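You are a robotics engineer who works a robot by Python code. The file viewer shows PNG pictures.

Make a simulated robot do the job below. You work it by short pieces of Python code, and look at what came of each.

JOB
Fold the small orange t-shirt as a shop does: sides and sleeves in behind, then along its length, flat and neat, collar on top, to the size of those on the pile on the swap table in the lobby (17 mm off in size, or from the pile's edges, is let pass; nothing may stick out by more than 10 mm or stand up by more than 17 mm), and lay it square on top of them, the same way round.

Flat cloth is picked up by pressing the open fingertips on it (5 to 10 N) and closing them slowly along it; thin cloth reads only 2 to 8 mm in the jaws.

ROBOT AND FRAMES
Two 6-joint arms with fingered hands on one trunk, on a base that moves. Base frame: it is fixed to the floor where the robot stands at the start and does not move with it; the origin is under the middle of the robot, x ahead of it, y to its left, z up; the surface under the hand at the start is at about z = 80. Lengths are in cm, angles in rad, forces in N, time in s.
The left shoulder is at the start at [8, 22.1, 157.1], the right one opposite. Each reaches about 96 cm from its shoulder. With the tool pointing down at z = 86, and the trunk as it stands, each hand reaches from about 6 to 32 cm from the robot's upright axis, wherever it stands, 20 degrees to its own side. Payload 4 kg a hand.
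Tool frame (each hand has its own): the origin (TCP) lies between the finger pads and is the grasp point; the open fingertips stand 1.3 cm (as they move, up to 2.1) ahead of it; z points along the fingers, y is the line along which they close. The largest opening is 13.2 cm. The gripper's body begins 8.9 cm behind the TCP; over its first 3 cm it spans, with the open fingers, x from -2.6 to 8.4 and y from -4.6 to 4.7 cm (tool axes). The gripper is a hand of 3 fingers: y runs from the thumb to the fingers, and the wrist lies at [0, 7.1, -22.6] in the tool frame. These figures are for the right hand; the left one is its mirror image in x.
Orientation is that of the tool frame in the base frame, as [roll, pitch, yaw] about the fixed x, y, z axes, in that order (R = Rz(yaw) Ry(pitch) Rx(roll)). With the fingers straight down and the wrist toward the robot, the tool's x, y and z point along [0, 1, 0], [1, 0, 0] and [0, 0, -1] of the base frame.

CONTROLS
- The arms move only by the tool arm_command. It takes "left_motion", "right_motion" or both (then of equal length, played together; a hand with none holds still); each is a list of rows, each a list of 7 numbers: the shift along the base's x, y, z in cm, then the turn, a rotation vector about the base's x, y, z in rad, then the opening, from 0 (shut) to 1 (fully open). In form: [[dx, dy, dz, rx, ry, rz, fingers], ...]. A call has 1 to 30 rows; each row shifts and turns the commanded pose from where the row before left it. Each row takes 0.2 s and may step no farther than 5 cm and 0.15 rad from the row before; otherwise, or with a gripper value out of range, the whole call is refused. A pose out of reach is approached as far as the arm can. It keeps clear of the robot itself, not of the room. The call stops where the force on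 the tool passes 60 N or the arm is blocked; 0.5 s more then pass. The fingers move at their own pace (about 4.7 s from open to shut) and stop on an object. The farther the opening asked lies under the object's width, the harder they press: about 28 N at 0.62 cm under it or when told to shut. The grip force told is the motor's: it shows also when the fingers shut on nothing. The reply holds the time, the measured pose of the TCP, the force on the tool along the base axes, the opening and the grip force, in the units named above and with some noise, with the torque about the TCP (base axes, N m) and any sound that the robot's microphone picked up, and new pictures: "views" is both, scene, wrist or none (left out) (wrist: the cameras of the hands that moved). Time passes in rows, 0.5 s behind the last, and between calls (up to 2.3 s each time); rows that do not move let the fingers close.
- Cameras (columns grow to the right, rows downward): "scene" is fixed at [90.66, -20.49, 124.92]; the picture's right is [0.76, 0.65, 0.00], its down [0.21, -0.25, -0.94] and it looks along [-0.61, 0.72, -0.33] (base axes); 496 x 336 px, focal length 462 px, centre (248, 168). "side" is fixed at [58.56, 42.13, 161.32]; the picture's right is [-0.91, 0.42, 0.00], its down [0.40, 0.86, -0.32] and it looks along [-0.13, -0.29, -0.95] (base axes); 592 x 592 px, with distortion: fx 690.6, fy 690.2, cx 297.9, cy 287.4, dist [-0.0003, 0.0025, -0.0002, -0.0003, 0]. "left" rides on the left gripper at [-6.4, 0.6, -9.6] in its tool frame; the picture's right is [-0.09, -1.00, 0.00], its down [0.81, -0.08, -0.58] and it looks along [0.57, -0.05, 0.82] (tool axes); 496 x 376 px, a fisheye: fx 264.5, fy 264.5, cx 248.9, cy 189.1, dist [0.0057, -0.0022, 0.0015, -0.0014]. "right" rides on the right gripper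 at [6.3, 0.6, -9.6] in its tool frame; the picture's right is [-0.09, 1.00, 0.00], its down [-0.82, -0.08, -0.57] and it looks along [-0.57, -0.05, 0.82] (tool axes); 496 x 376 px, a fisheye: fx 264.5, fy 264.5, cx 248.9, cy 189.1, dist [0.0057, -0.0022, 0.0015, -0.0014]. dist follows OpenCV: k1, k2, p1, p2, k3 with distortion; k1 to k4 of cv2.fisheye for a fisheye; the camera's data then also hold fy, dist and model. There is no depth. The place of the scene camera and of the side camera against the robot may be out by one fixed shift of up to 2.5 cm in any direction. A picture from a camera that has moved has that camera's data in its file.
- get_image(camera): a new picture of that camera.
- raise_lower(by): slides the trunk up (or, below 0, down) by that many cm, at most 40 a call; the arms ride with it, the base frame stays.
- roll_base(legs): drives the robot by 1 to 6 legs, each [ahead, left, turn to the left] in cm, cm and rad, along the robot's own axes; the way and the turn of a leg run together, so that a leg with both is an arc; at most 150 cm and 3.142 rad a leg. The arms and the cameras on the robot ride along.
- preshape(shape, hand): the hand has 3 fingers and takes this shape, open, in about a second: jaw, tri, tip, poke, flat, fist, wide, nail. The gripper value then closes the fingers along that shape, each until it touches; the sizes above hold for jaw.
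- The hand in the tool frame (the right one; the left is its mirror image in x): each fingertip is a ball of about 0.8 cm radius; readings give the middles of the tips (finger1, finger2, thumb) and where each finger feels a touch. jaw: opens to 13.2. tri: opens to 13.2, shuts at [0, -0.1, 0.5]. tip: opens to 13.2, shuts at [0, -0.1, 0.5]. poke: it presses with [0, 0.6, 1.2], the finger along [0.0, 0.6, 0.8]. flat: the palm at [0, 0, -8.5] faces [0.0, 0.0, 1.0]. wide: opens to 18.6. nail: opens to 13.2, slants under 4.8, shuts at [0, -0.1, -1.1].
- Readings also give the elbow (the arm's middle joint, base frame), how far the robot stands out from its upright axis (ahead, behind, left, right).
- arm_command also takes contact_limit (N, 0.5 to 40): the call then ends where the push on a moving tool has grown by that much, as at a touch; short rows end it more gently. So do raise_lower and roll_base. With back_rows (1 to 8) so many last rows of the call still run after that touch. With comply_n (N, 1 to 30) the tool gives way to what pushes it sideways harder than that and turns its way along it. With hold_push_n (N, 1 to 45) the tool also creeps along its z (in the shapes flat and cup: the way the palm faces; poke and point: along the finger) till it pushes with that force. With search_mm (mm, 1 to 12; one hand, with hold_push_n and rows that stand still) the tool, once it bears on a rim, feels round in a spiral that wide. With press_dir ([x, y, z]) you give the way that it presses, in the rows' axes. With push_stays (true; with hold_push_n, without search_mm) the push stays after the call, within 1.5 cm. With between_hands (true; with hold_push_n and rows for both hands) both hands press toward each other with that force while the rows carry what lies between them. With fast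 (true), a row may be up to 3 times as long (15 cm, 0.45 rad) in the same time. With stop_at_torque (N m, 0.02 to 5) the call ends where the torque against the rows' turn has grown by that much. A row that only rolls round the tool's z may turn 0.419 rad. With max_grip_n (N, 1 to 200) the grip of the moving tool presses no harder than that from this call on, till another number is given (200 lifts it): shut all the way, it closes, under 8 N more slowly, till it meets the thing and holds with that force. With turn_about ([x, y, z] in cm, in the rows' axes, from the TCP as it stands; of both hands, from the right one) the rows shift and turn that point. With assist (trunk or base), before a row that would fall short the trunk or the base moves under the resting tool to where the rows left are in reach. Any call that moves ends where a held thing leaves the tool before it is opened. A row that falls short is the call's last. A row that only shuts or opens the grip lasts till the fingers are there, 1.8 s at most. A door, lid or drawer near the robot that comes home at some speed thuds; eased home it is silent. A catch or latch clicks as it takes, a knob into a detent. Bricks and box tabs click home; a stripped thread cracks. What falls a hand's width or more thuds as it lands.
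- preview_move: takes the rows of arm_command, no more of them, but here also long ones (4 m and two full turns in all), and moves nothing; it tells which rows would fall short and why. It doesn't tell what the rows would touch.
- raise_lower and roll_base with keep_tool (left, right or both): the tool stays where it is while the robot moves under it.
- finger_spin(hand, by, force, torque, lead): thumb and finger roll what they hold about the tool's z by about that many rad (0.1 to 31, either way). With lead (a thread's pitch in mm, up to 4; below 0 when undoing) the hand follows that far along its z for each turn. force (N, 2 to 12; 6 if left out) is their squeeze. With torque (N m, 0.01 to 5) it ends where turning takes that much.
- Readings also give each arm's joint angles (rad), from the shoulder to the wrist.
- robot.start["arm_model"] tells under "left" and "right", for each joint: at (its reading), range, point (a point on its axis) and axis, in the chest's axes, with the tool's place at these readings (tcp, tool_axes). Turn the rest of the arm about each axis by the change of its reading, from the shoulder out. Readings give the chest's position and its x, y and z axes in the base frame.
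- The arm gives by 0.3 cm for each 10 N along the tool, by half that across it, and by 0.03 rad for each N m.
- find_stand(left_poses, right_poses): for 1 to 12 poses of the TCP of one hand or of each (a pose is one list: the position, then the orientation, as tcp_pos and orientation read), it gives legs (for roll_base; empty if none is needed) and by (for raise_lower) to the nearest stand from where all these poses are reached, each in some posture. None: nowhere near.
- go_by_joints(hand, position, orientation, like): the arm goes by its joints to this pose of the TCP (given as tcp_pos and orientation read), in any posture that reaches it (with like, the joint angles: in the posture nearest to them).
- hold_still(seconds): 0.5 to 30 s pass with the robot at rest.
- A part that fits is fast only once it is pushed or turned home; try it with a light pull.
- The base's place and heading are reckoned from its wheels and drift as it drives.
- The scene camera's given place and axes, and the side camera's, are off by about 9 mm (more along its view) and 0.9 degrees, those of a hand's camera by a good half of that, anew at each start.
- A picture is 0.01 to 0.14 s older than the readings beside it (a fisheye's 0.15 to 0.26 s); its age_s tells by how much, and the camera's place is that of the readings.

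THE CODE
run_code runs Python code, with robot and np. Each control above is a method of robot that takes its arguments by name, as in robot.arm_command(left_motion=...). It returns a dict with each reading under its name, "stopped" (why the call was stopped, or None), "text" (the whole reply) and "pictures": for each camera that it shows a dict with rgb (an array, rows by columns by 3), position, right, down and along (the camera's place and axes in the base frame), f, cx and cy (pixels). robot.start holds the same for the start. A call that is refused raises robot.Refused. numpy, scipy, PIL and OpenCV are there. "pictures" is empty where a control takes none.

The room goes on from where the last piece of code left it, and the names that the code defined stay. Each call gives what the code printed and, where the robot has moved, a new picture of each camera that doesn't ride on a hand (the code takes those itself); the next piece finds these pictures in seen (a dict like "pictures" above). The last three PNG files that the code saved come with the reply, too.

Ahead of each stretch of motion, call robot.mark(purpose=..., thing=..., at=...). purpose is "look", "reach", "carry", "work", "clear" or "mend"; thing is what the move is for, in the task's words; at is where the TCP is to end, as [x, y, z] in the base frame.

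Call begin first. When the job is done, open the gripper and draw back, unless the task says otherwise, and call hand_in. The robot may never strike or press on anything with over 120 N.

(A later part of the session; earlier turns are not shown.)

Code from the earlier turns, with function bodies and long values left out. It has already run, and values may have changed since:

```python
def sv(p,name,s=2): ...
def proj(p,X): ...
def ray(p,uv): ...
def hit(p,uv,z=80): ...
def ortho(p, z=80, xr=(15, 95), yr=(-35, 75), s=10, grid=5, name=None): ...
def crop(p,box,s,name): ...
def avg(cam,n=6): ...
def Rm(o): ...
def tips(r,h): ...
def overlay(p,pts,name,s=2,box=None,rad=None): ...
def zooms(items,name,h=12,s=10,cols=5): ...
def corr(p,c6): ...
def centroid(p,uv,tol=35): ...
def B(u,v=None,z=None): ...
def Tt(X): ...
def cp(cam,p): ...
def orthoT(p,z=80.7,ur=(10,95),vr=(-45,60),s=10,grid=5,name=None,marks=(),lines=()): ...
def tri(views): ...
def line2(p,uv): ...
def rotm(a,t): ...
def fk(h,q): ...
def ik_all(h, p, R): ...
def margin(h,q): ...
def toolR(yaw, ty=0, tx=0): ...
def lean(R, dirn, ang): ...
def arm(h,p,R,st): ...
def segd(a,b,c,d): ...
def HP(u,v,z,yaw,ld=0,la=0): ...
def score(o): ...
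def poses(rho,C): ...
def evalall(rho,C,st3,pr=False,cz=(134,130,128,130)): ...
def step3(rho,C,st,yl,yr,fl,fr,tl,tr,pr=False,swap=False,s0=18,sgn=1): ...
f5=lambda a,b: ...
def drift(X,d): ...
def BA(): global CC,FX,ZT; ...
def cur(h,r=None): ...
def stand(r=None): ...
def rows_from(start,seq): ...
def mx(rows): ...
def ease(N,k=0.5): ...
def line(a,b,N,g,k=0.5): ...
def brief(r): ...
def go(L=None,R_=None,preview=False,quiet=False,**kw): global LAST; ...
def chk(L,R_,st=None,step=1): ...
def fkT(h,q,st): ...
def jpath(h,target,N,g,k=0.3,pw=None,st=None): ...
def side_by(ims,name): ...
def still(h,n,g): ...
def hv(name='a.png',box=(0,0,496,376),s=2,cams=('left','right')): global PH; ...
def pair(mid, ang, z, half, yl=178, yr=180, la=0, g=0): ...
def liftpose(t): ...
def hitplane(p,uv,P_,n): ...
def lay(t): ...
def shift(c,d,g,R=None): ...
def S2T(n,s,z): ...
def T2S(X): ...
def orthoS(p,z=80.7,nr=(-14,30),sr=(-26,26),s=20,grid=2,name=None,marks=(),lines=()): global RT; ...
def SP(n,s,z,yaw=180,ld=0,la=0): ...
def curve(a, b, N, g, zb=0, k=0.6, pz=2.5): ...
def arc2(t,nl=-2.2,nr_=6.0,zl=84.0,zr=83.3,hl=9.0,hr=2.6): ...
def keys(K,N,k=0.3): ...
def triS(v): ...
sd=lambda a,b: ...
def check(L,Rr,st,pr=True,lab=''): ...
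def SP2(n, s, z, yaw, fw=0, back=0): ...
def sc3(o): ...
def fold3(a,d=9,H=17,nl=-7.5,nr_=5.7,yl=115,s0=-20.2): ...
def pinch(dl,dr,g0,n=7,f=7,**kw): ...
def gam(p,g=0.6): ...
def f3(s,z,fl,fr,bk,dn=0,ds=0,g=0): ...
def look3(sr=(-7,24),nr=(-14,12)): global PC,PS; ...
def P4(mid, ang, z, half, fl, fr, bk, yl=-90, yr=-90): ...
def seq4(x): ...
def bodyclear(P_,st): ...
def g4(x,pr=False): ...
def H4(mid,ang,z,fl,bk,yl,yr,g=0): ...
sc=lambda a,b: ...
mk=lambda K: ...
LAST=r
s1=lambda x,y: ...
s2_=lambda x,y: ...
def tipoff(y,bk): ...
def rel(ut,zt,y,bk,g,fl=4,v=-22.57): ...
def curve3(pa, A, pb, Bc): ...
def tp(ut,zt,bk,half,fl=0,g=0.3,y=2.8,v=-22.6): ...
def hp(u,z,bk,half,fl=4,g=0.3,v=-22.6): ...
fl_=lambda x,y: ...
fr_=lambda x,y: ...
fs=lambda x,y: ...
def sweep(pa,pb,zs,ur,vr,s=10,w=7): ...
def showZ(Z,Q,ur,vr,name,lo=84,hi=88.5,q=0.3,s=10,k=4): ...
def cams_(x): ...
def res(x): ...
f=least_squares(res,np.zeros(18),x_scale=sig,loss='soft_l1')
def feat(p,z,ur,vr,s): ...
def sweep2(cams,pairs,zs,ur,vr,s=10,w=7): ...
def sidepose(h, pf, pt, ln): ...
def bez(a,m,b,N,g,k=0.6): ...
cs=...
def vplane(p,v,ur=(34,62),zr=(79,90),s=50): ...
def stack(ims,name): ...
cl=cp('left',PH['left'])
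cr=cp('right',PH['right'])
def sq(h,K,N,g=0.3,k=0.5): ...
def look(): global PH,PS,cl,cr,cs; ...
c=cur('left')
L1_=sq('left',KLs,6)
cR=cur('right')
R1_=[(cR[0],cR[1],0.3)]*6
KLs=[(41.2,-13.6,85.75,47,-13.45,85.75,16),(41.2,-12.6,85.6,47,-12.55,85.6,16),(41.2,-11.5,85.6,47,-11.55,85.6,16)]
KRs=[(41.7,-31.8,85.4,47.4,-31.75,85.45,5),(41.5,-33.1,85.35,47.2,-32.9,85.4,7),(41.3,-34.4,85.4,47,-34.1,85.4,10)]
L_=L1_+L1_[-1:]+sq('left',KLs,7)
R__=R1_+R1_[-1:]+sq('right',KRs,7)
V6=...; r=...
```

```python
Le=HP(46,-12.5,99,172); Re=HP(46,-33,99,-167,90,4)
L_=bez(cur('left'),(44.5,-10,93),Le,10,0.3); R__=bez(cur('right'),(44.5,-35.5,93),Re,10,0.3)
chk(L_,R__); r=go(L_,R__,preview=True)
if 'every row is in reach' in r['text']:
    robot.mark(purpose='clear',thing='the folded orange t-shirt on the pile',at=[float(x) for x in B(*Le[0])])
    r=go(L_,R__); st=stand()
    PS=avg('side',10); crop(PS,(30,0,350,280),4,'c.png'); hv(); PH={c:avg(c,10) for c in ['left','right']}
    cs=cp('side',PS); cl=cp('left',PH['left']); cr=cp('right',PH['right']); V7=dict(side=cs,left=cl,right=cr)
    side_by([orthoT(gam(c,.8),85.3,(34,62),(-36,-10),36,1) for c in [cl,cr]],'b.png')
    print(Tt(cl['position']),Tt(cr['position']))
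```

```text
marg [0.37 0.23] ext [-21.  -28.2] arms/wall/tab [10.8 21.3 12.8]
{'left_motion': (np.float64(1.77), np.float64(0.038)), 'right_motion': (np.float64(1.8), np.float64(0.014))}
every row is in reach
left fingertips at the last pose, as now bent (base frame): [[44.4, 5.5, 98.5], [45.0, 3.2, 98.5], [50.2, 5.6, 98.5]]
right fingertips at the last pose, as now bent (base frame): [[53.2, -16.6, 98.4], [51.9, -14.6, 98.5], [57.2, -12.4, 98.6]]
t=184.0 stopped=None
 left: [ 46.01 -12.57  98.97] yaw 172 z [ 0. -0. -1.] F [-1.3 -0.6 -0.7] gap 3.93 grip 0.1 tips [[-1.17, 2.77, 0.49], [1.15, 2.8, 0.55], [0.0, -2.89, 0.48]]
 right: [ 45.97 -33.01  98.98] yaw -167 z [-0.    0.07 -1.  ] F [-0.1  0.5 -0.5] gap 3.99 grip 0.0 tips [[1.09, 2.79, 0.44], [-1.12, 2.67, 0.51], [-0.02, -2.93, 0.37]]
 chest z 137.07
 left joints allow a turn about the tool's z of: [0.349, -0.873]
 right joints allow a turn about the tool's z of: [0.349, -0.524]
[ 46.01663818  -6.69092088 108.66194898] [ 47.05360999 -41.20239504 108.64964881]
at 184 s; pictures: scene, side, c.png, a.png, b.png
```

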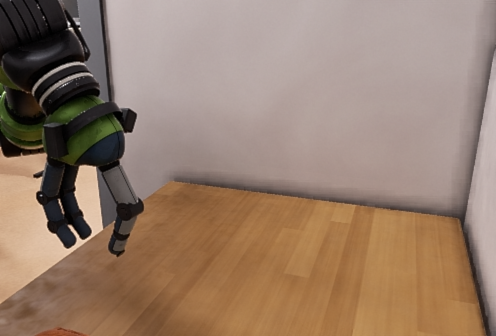

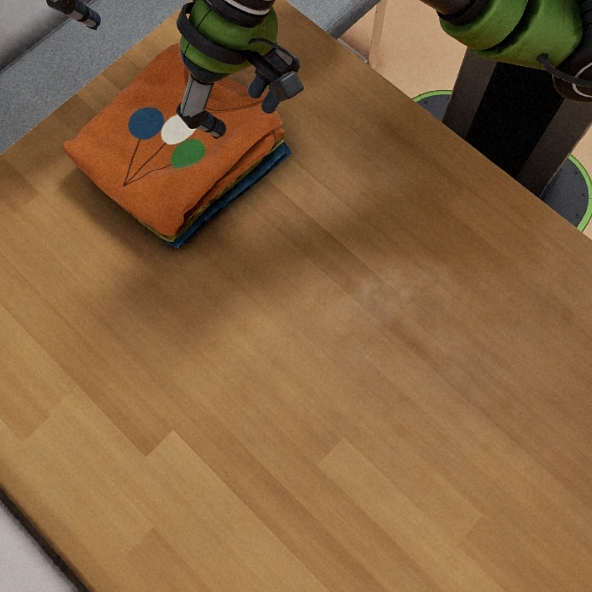

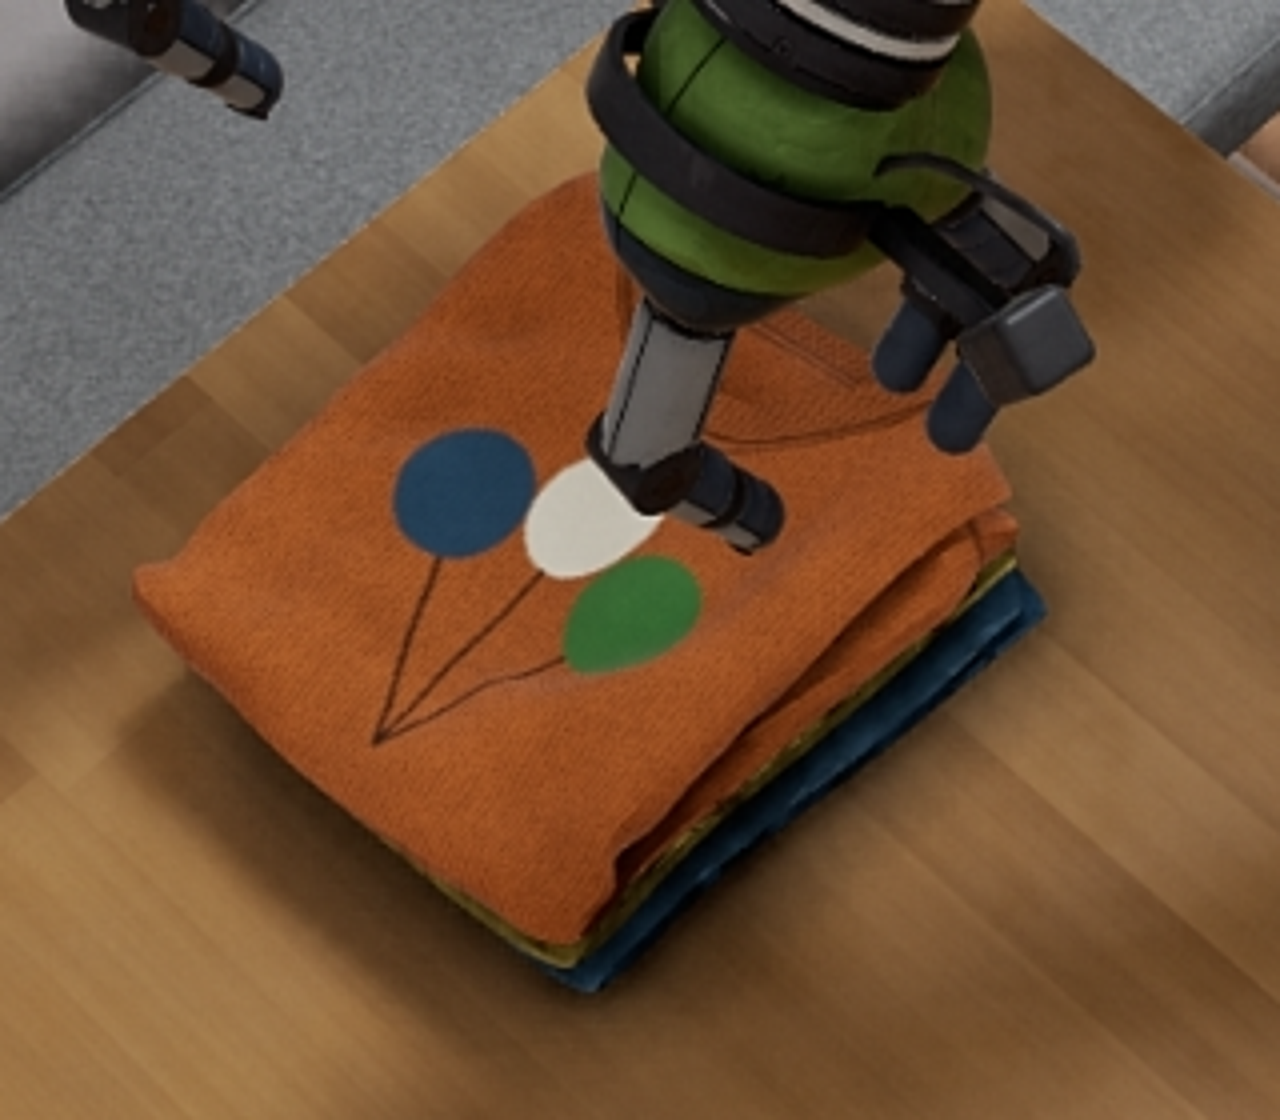

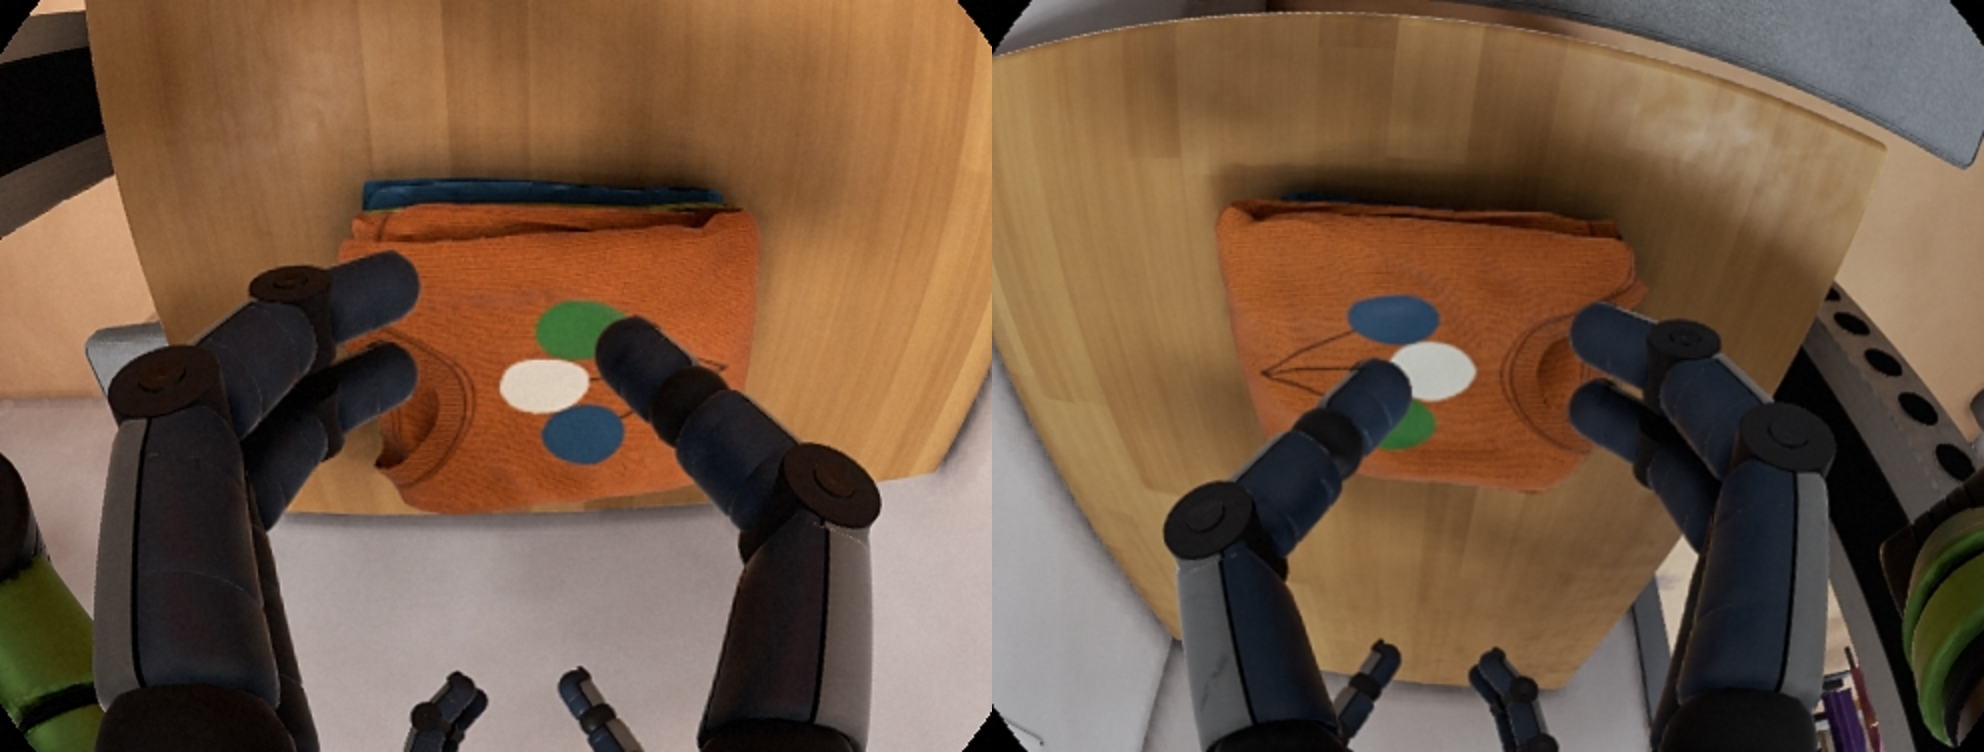

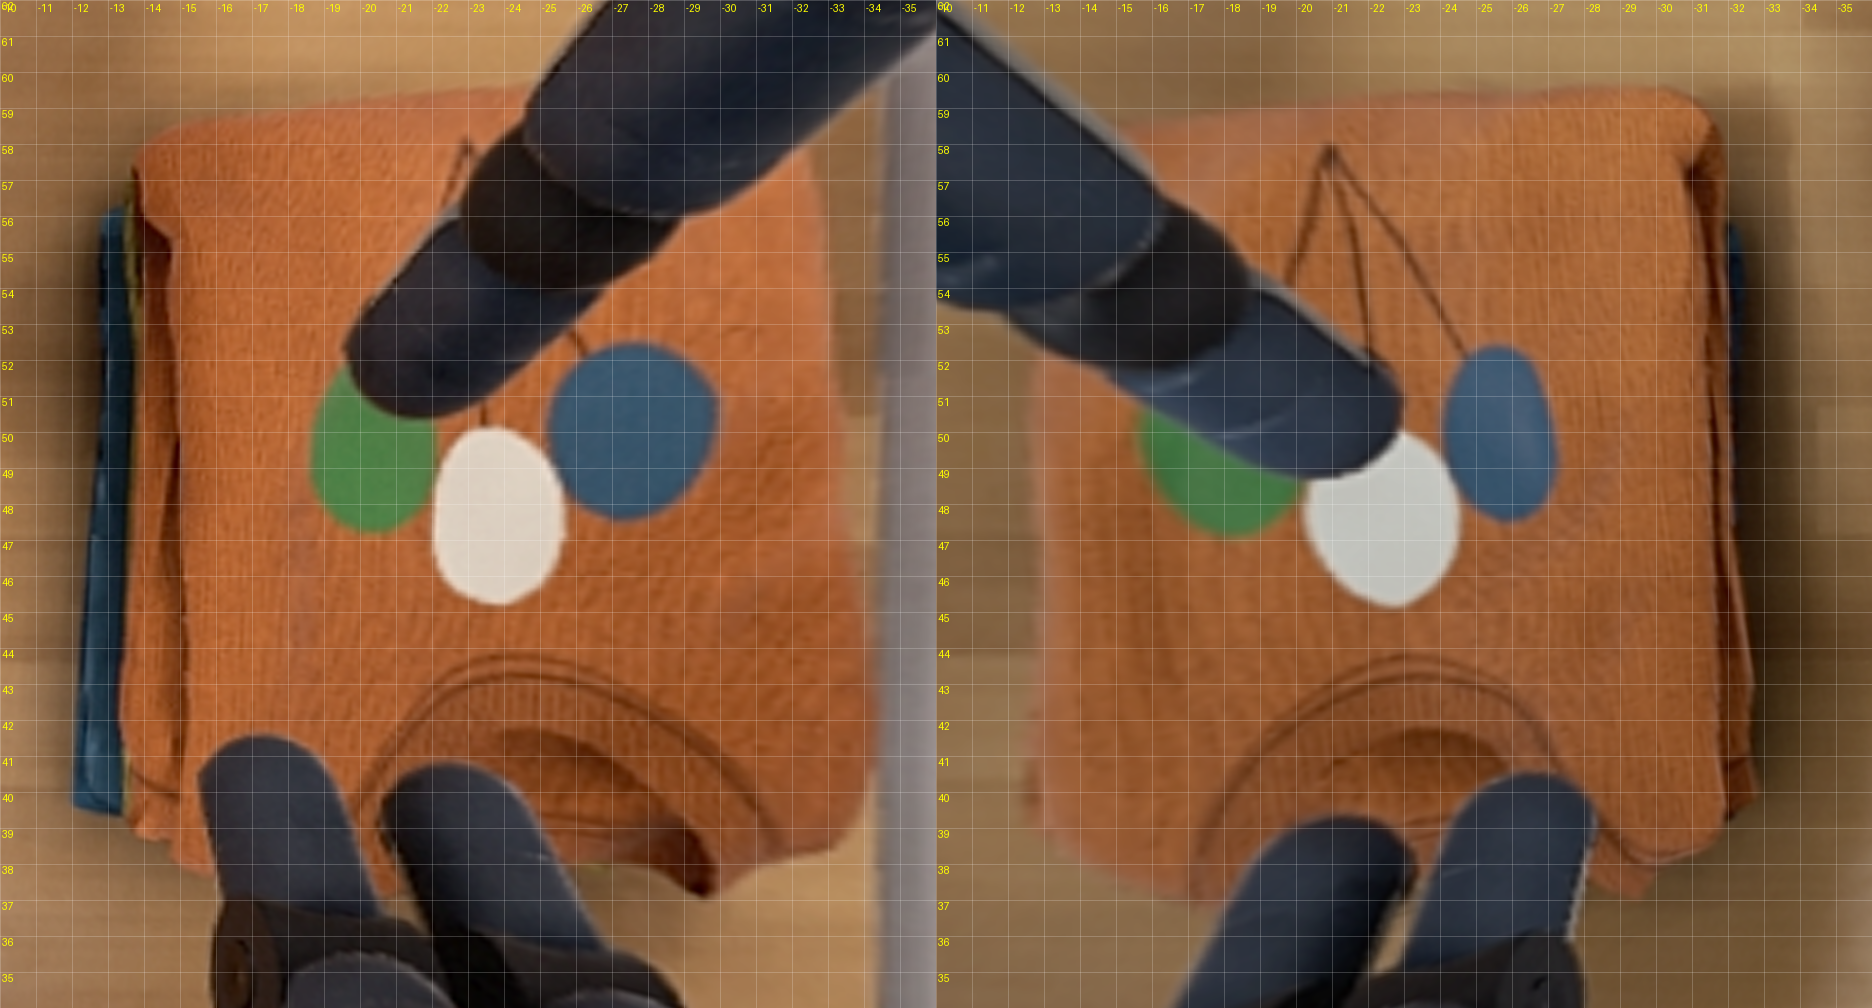

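```python
side_by([crop(gam(PH['left'],.8),(160,80,390,270),4,'tmp.jpg'),crop(gam(PH['right'],.8),(105,80,335,270),4,'tmp.jpg')],'c.png')
zs=np.arange(84.5,89.3,0.05)
CV=[V7['side'],V7['left'],V7['right'],V6['side'],V6['left'],V6['right']]
# align the side camera as before
CV[0]=corr(CV[0],f.x[:6]); CV[3]=corr(CV[3],f.x[:6])
SC=sweep2(CV,[(1,2),(3,2),(3,1),(1,4),(2,5)],zs,(35,61),(-35,-11),w=7)
ims=[showZ(zs[SC[:,k].argmax(0)],SC[:,k].max(0),(35,61),(-35,-11),'tmp.jpg',q=0.22,k=3) for k in range(3)]
side_by(ims,'a.png')
T_=SC.sum(1); I=showZ(zs[T_.argmax(0)],T_.max(0),(35,61),(-35,-11),'b.png',q=0.3,k=4)
```

```text
at 184 s; pictures: c.png, b.png
```

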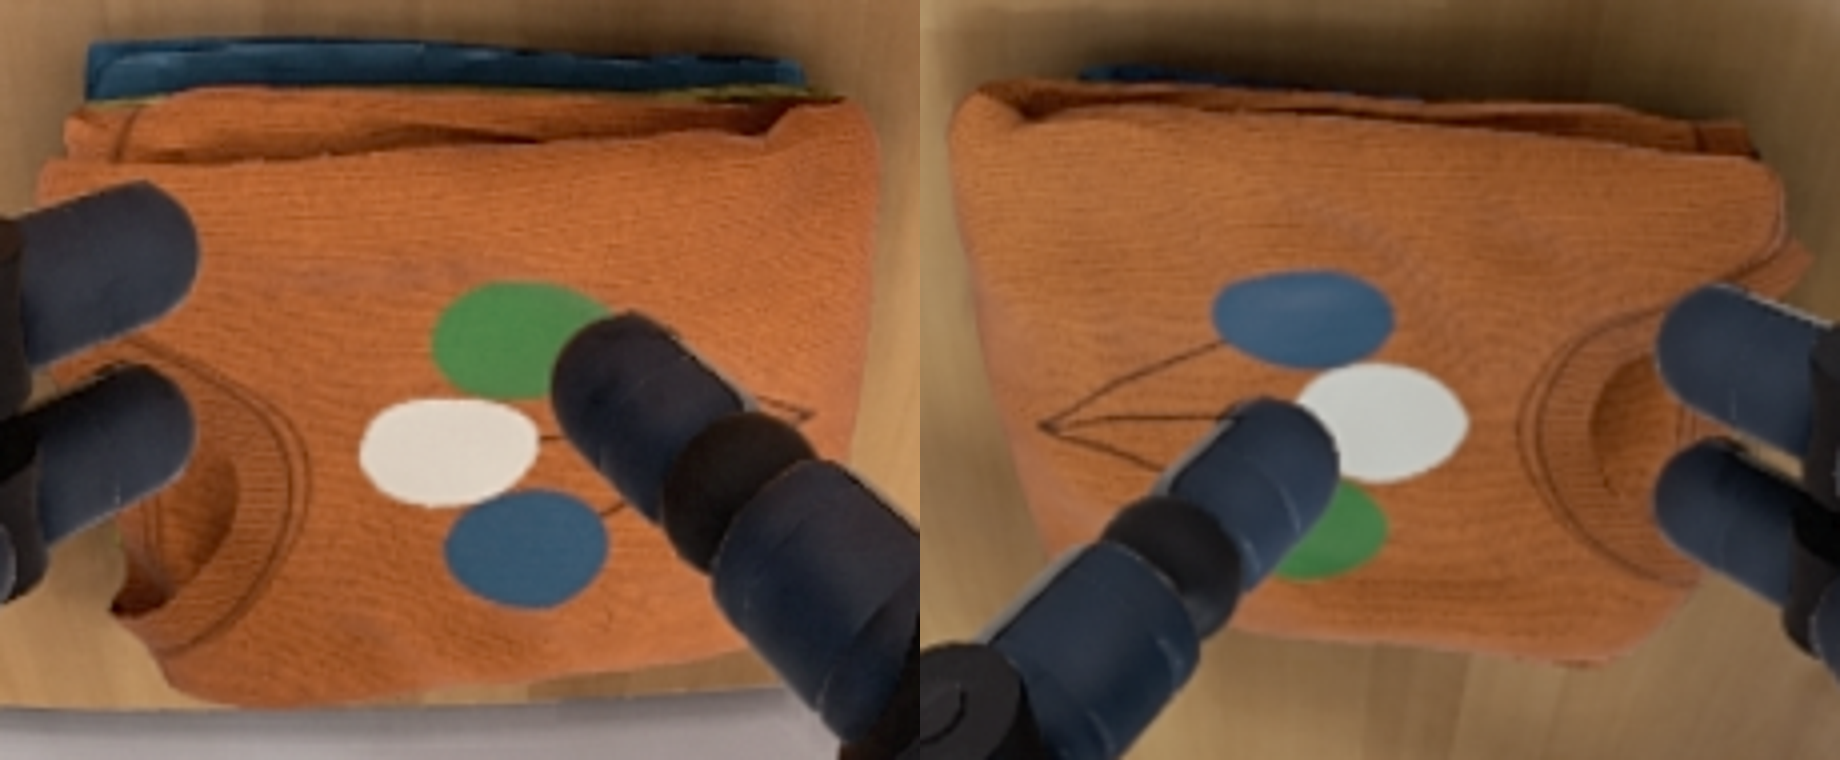

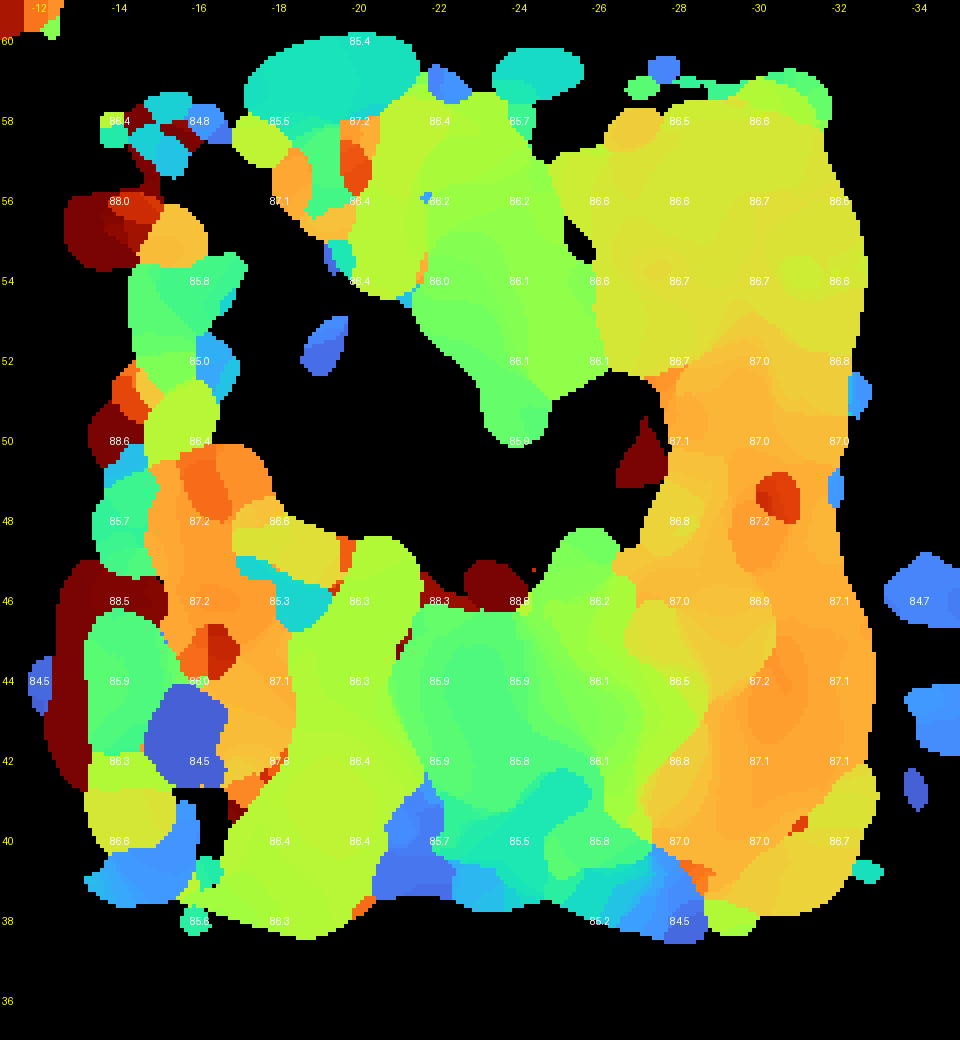

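```python
TIPL=np.array(LAST['left_fingertips'])
# inner finger centre, thumb centre, lean (negative: tips point outward, the inner finger lower)
K=[(42.0,-19.1,88.3,47.7,-17.3,88.7,-8),(42.0,-18.9,87.3,47.7,-17.1,87.7,-8),(42.0,-18.45,86.9,47.7,-16.7,87.3,-8),(42.0,-17.75,86.9,47.7,-16.1,87.3,-8)]
A0=sidepose('left',K[0][:3],K[0][3:6],K[0][6]); L_=bez(cur('left'),(45.2,-16.5,94),A0,8,0.3)
L2_=sq('left',K,8)
for P_ in [L2_[0],L2_[3],L2_[-1]]: print(P_[0].round(2),np.degrees(np.arctan2(P_[1][1,1],P_[1][0,1])).round(0),(P_[0]+TIPL@P_[1].T).round(2).tolist())
cR=cur('right'); chk(L_+L2_,[cR]*16); r=go(L_+L2_,None,preview=True)
```

```text
[ 44.65 -17.71  88.78] -174.0 [[41.77, -16.8, 88.38], [42.0, -19.07, 87.99], [47.52, -17.32, 88.38]]
[ 44.65 -17.36  87.81] -174.0 [[41.78, -16.43, 87.42], [42.0, -18.71, 87.03], [47.53, -16.98, 87.42]]
[ 44.68 -16.46  87.69] -175.0 [[41.82, -15.47, 87.29], [42.0, -17.75, 86.9], [47.56, -16.14, 87.29]]
marg [0.4  0.22] ext [-11.  -36.2] arms/wall/tab [ 1.9 21.3 13.2]
{'left_motion': (np.float64(1.89), np.float64(0.048))}
every row is in reach
left fingertips at the last pose, as now bent (base frame): [[44.5, 0.8, 87.3], [45.6, -1.4, 87.0], [50.2, 2.2, 87.3]]
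at 184 s; pictures: scene, side
```

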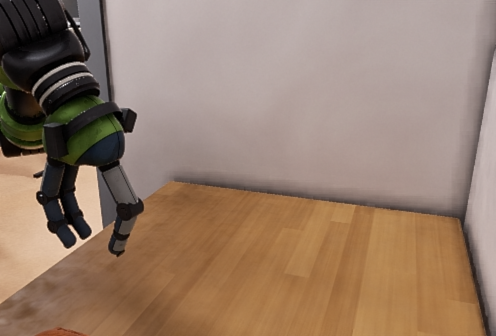

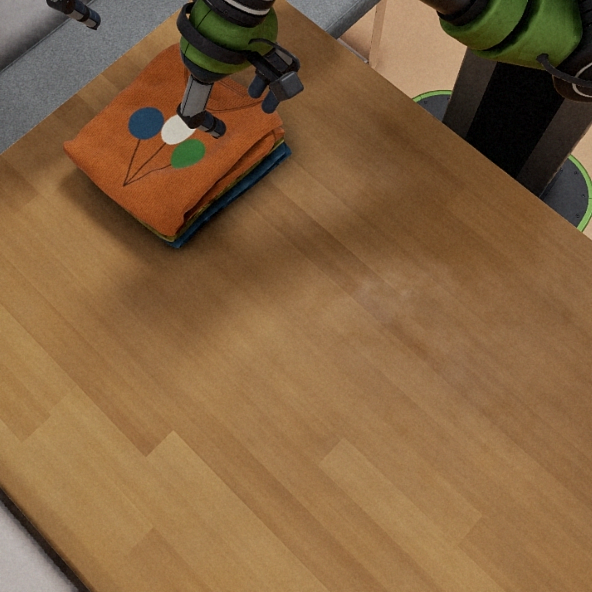

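```python
Re=HP(46,-38.5,99.5,-165,90,10); R__=line(cur('right'),Re,8,0.3)
chk(L_+L2_,R__+[Re]*8); r=go(L_,R__,preview=True)
if 'every row is in reach' in r['text']:
    robot.mark(purpose='reach',thing="the orange t-shirt's left side",at=[float(x) for x in B(*A0[0])])
    r=go(L_,R__,quiet=True)
    robot.mark(purpose='work',thing='the orange t-shirt: smooth its top out to the left edge',at=[float(x) for x in B(*L2_[-1][0])])
    r=go(L2_,None); st=stand()
    PS=avg('side',6); crop(PS,(30,0,350,280),4,'c.png'); hv()
    cs=cp('side',PS); cl=cp('left',PH['left']); cr=cp('right',PH['right']); V8=dict(side=cs,left=cl,right=cr)
    side_by([orthoT(gam(c,.8),85.3,(34,62),(-36,-10),36,1) for c in [cl,cr]],'b.png')
    print(Tt(cl['position']),Tt(cr['position']))
```

```text
marg [0.4  0.15] ext [-11.  -32.2] arms/wall/tab [ 5.9 21.3 13.2]
{'left_motion': (np.float64(1.89), np.float64(0.048)), 'right_motion': (np.float64(0.87), np.float64(0.017))}
every row is in reach
left fingertips at the last pose, as now bent (base frame): [[45.0, -0.5, 88.7], [46.1, -2.6, 88.4], [50.6, 1.1, 88.7]]
right fingertips at the last pose, as now bent (base frame): [[55.3, -21.7, 98.7], [54.0, -19.7, 99.1], [59.2, -17.4, 99.2]]
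t=188.2 stopped=None
 left: [ 44.74 -16.51  87.69] yaw -175 z [ 0.02  0.14 -0.99] F [-0.6 -1.2  0.4] gap 3.93 grip 0.1 tips [[-1.17, 2.77, 0.49], [1.15, 2.8, 0.55], [0.0, -2.89, 0.48]]
 right: [ 46.09 -38.51  99.48] yaw -166 z [ 0.    0.18 -0.98] F [ 0.4  1.  -1. ] gap 3.99 grip 0.1 tips [[1.09, 2.79, 0.44], [-1.12, 2.67, 0.51], [-0.02, -2.93, 0.37]]
 chest z 137.07
 left joints allow a turn about the tool's z of: [0.698, -0.873]
[ 43.17586469 -12.25203622  98.11173918] [ 47.31360591 -47.62731557 108.24737512]
at 188 s; pictures: scene, side, c.png, a.png, b.png
```

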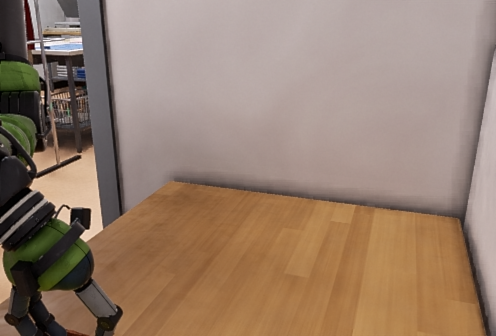

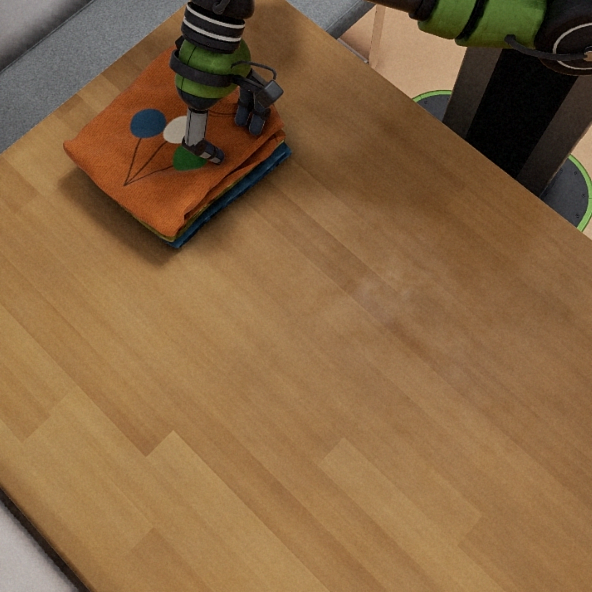

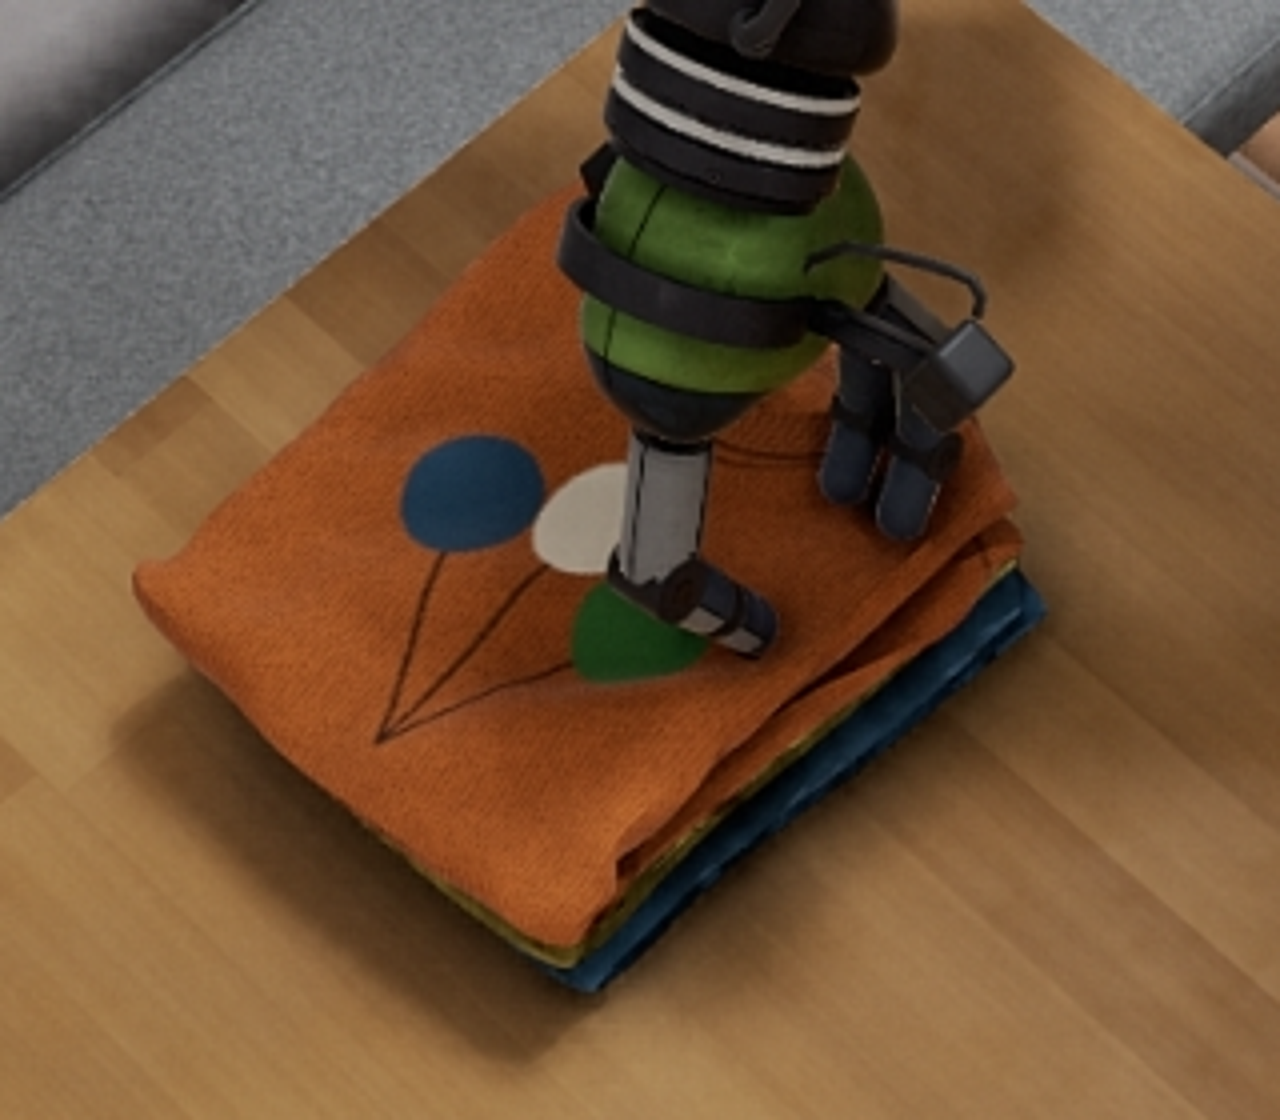

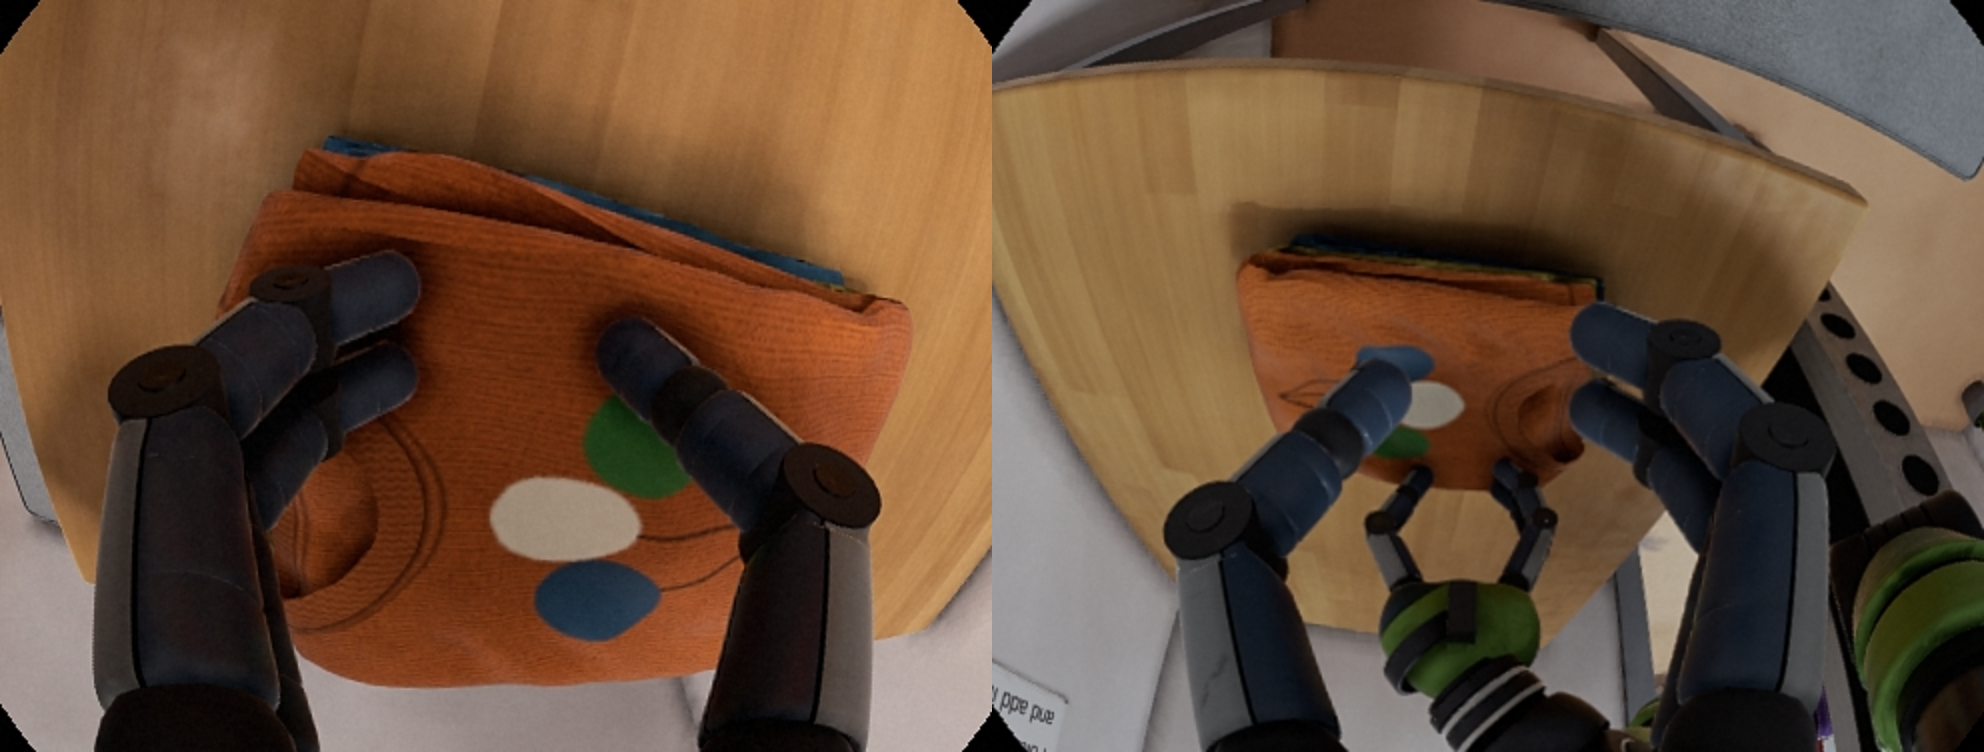

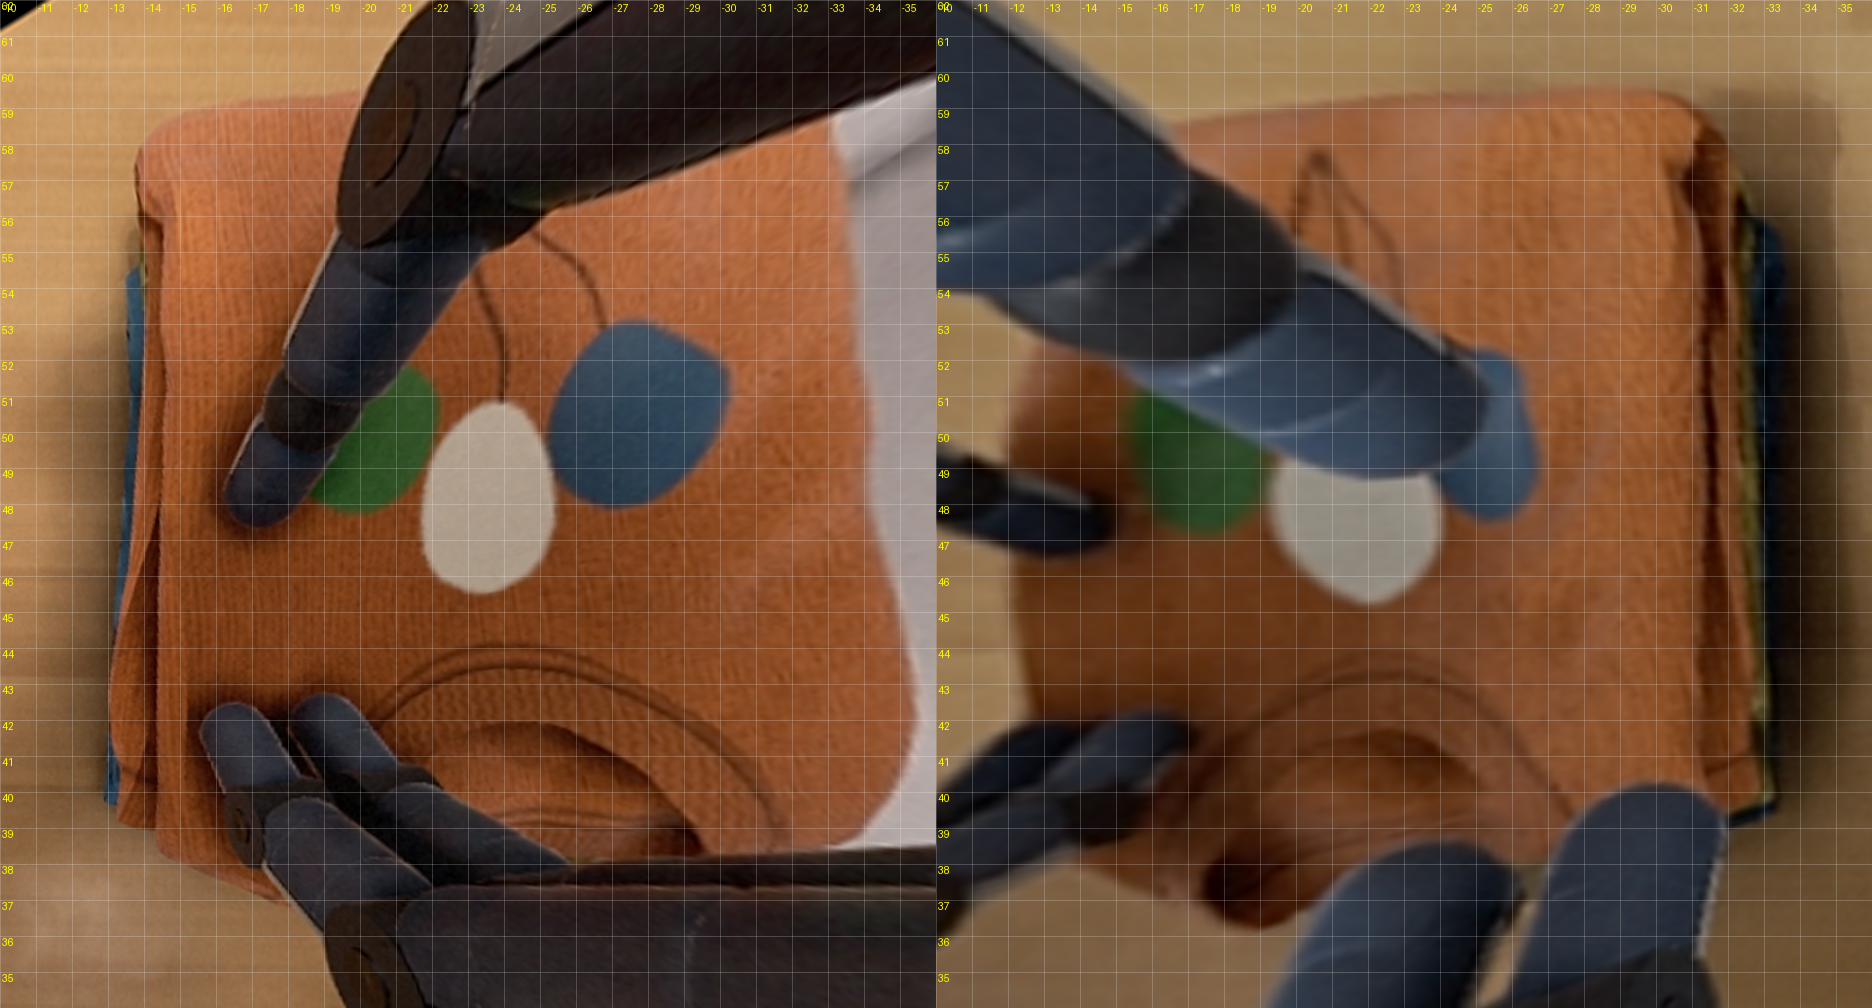

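```python
c=cur('left'); Le=(c[0]+np.array([0,0.3,7.0]),c[1]); L_=line(c,Le,6,0.3)
chk(L_,[cur('right')]*6)
robot.mark(purpose='clear',thing='the folded orange t-shirt on the pile',at=[float(x) for x in B(*Le[0])])
r=go(L_,None); st=stand()
PS=avg('side',8); crop(PS,(30,0,350,280),4,'c.png'); hv(); PH={c:avg(c,10) for c in ['left','right']}
cs=cp('side',PS); cl=cp('left',PH['left']); cr=cp('right',PH['right']); V9=dict(side=cs,left=cl,right=cr)
side_by([orthoT(gam(c,.8),85.3,(34,62),(-36,-10),36,1) for c in [cl,cr]],'b.png')
print(Tt(cl['position']),Tt(cr['position']))
```

```text
marg [0.37 0.15] ext [-12.2 -32.2] arms/wall/tab [ 7.  21.4 13.9]
t=189.9 stopped=None
 left: [ 44.67 -16.16  94.62] yaw -175 z [ 0.02  0.14 -0.99] F [-0.1  0.   0. ] gap 3.93 grip 0.1 tips [[-1.17, 2.77, 0.49], [1.15, 2.8, 0.55], [0.0, -2.89, 0.48]]
 right: [ 46.07 -38.53  99.49] yaw -166 z [ 0.    0.18 -0.98] F [ 0.4  0.8 -1.1] gap 3.99 grip 0.0 tips [[1.09, 2.79, 0.44], [-1.12, 2.67, 0.51], [-0.02, -2.93, 0.37]]
 chest z 137.06
 left joints allow a turn about the tool's z of: [0.698, -0.698]
[ 43.10189718 -11.89054547 105.04188927] [ 47.28979784 -47.66090281 108.24737512]
at 190 s; pictures: scene, side, c.png, a.png, b.png
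```

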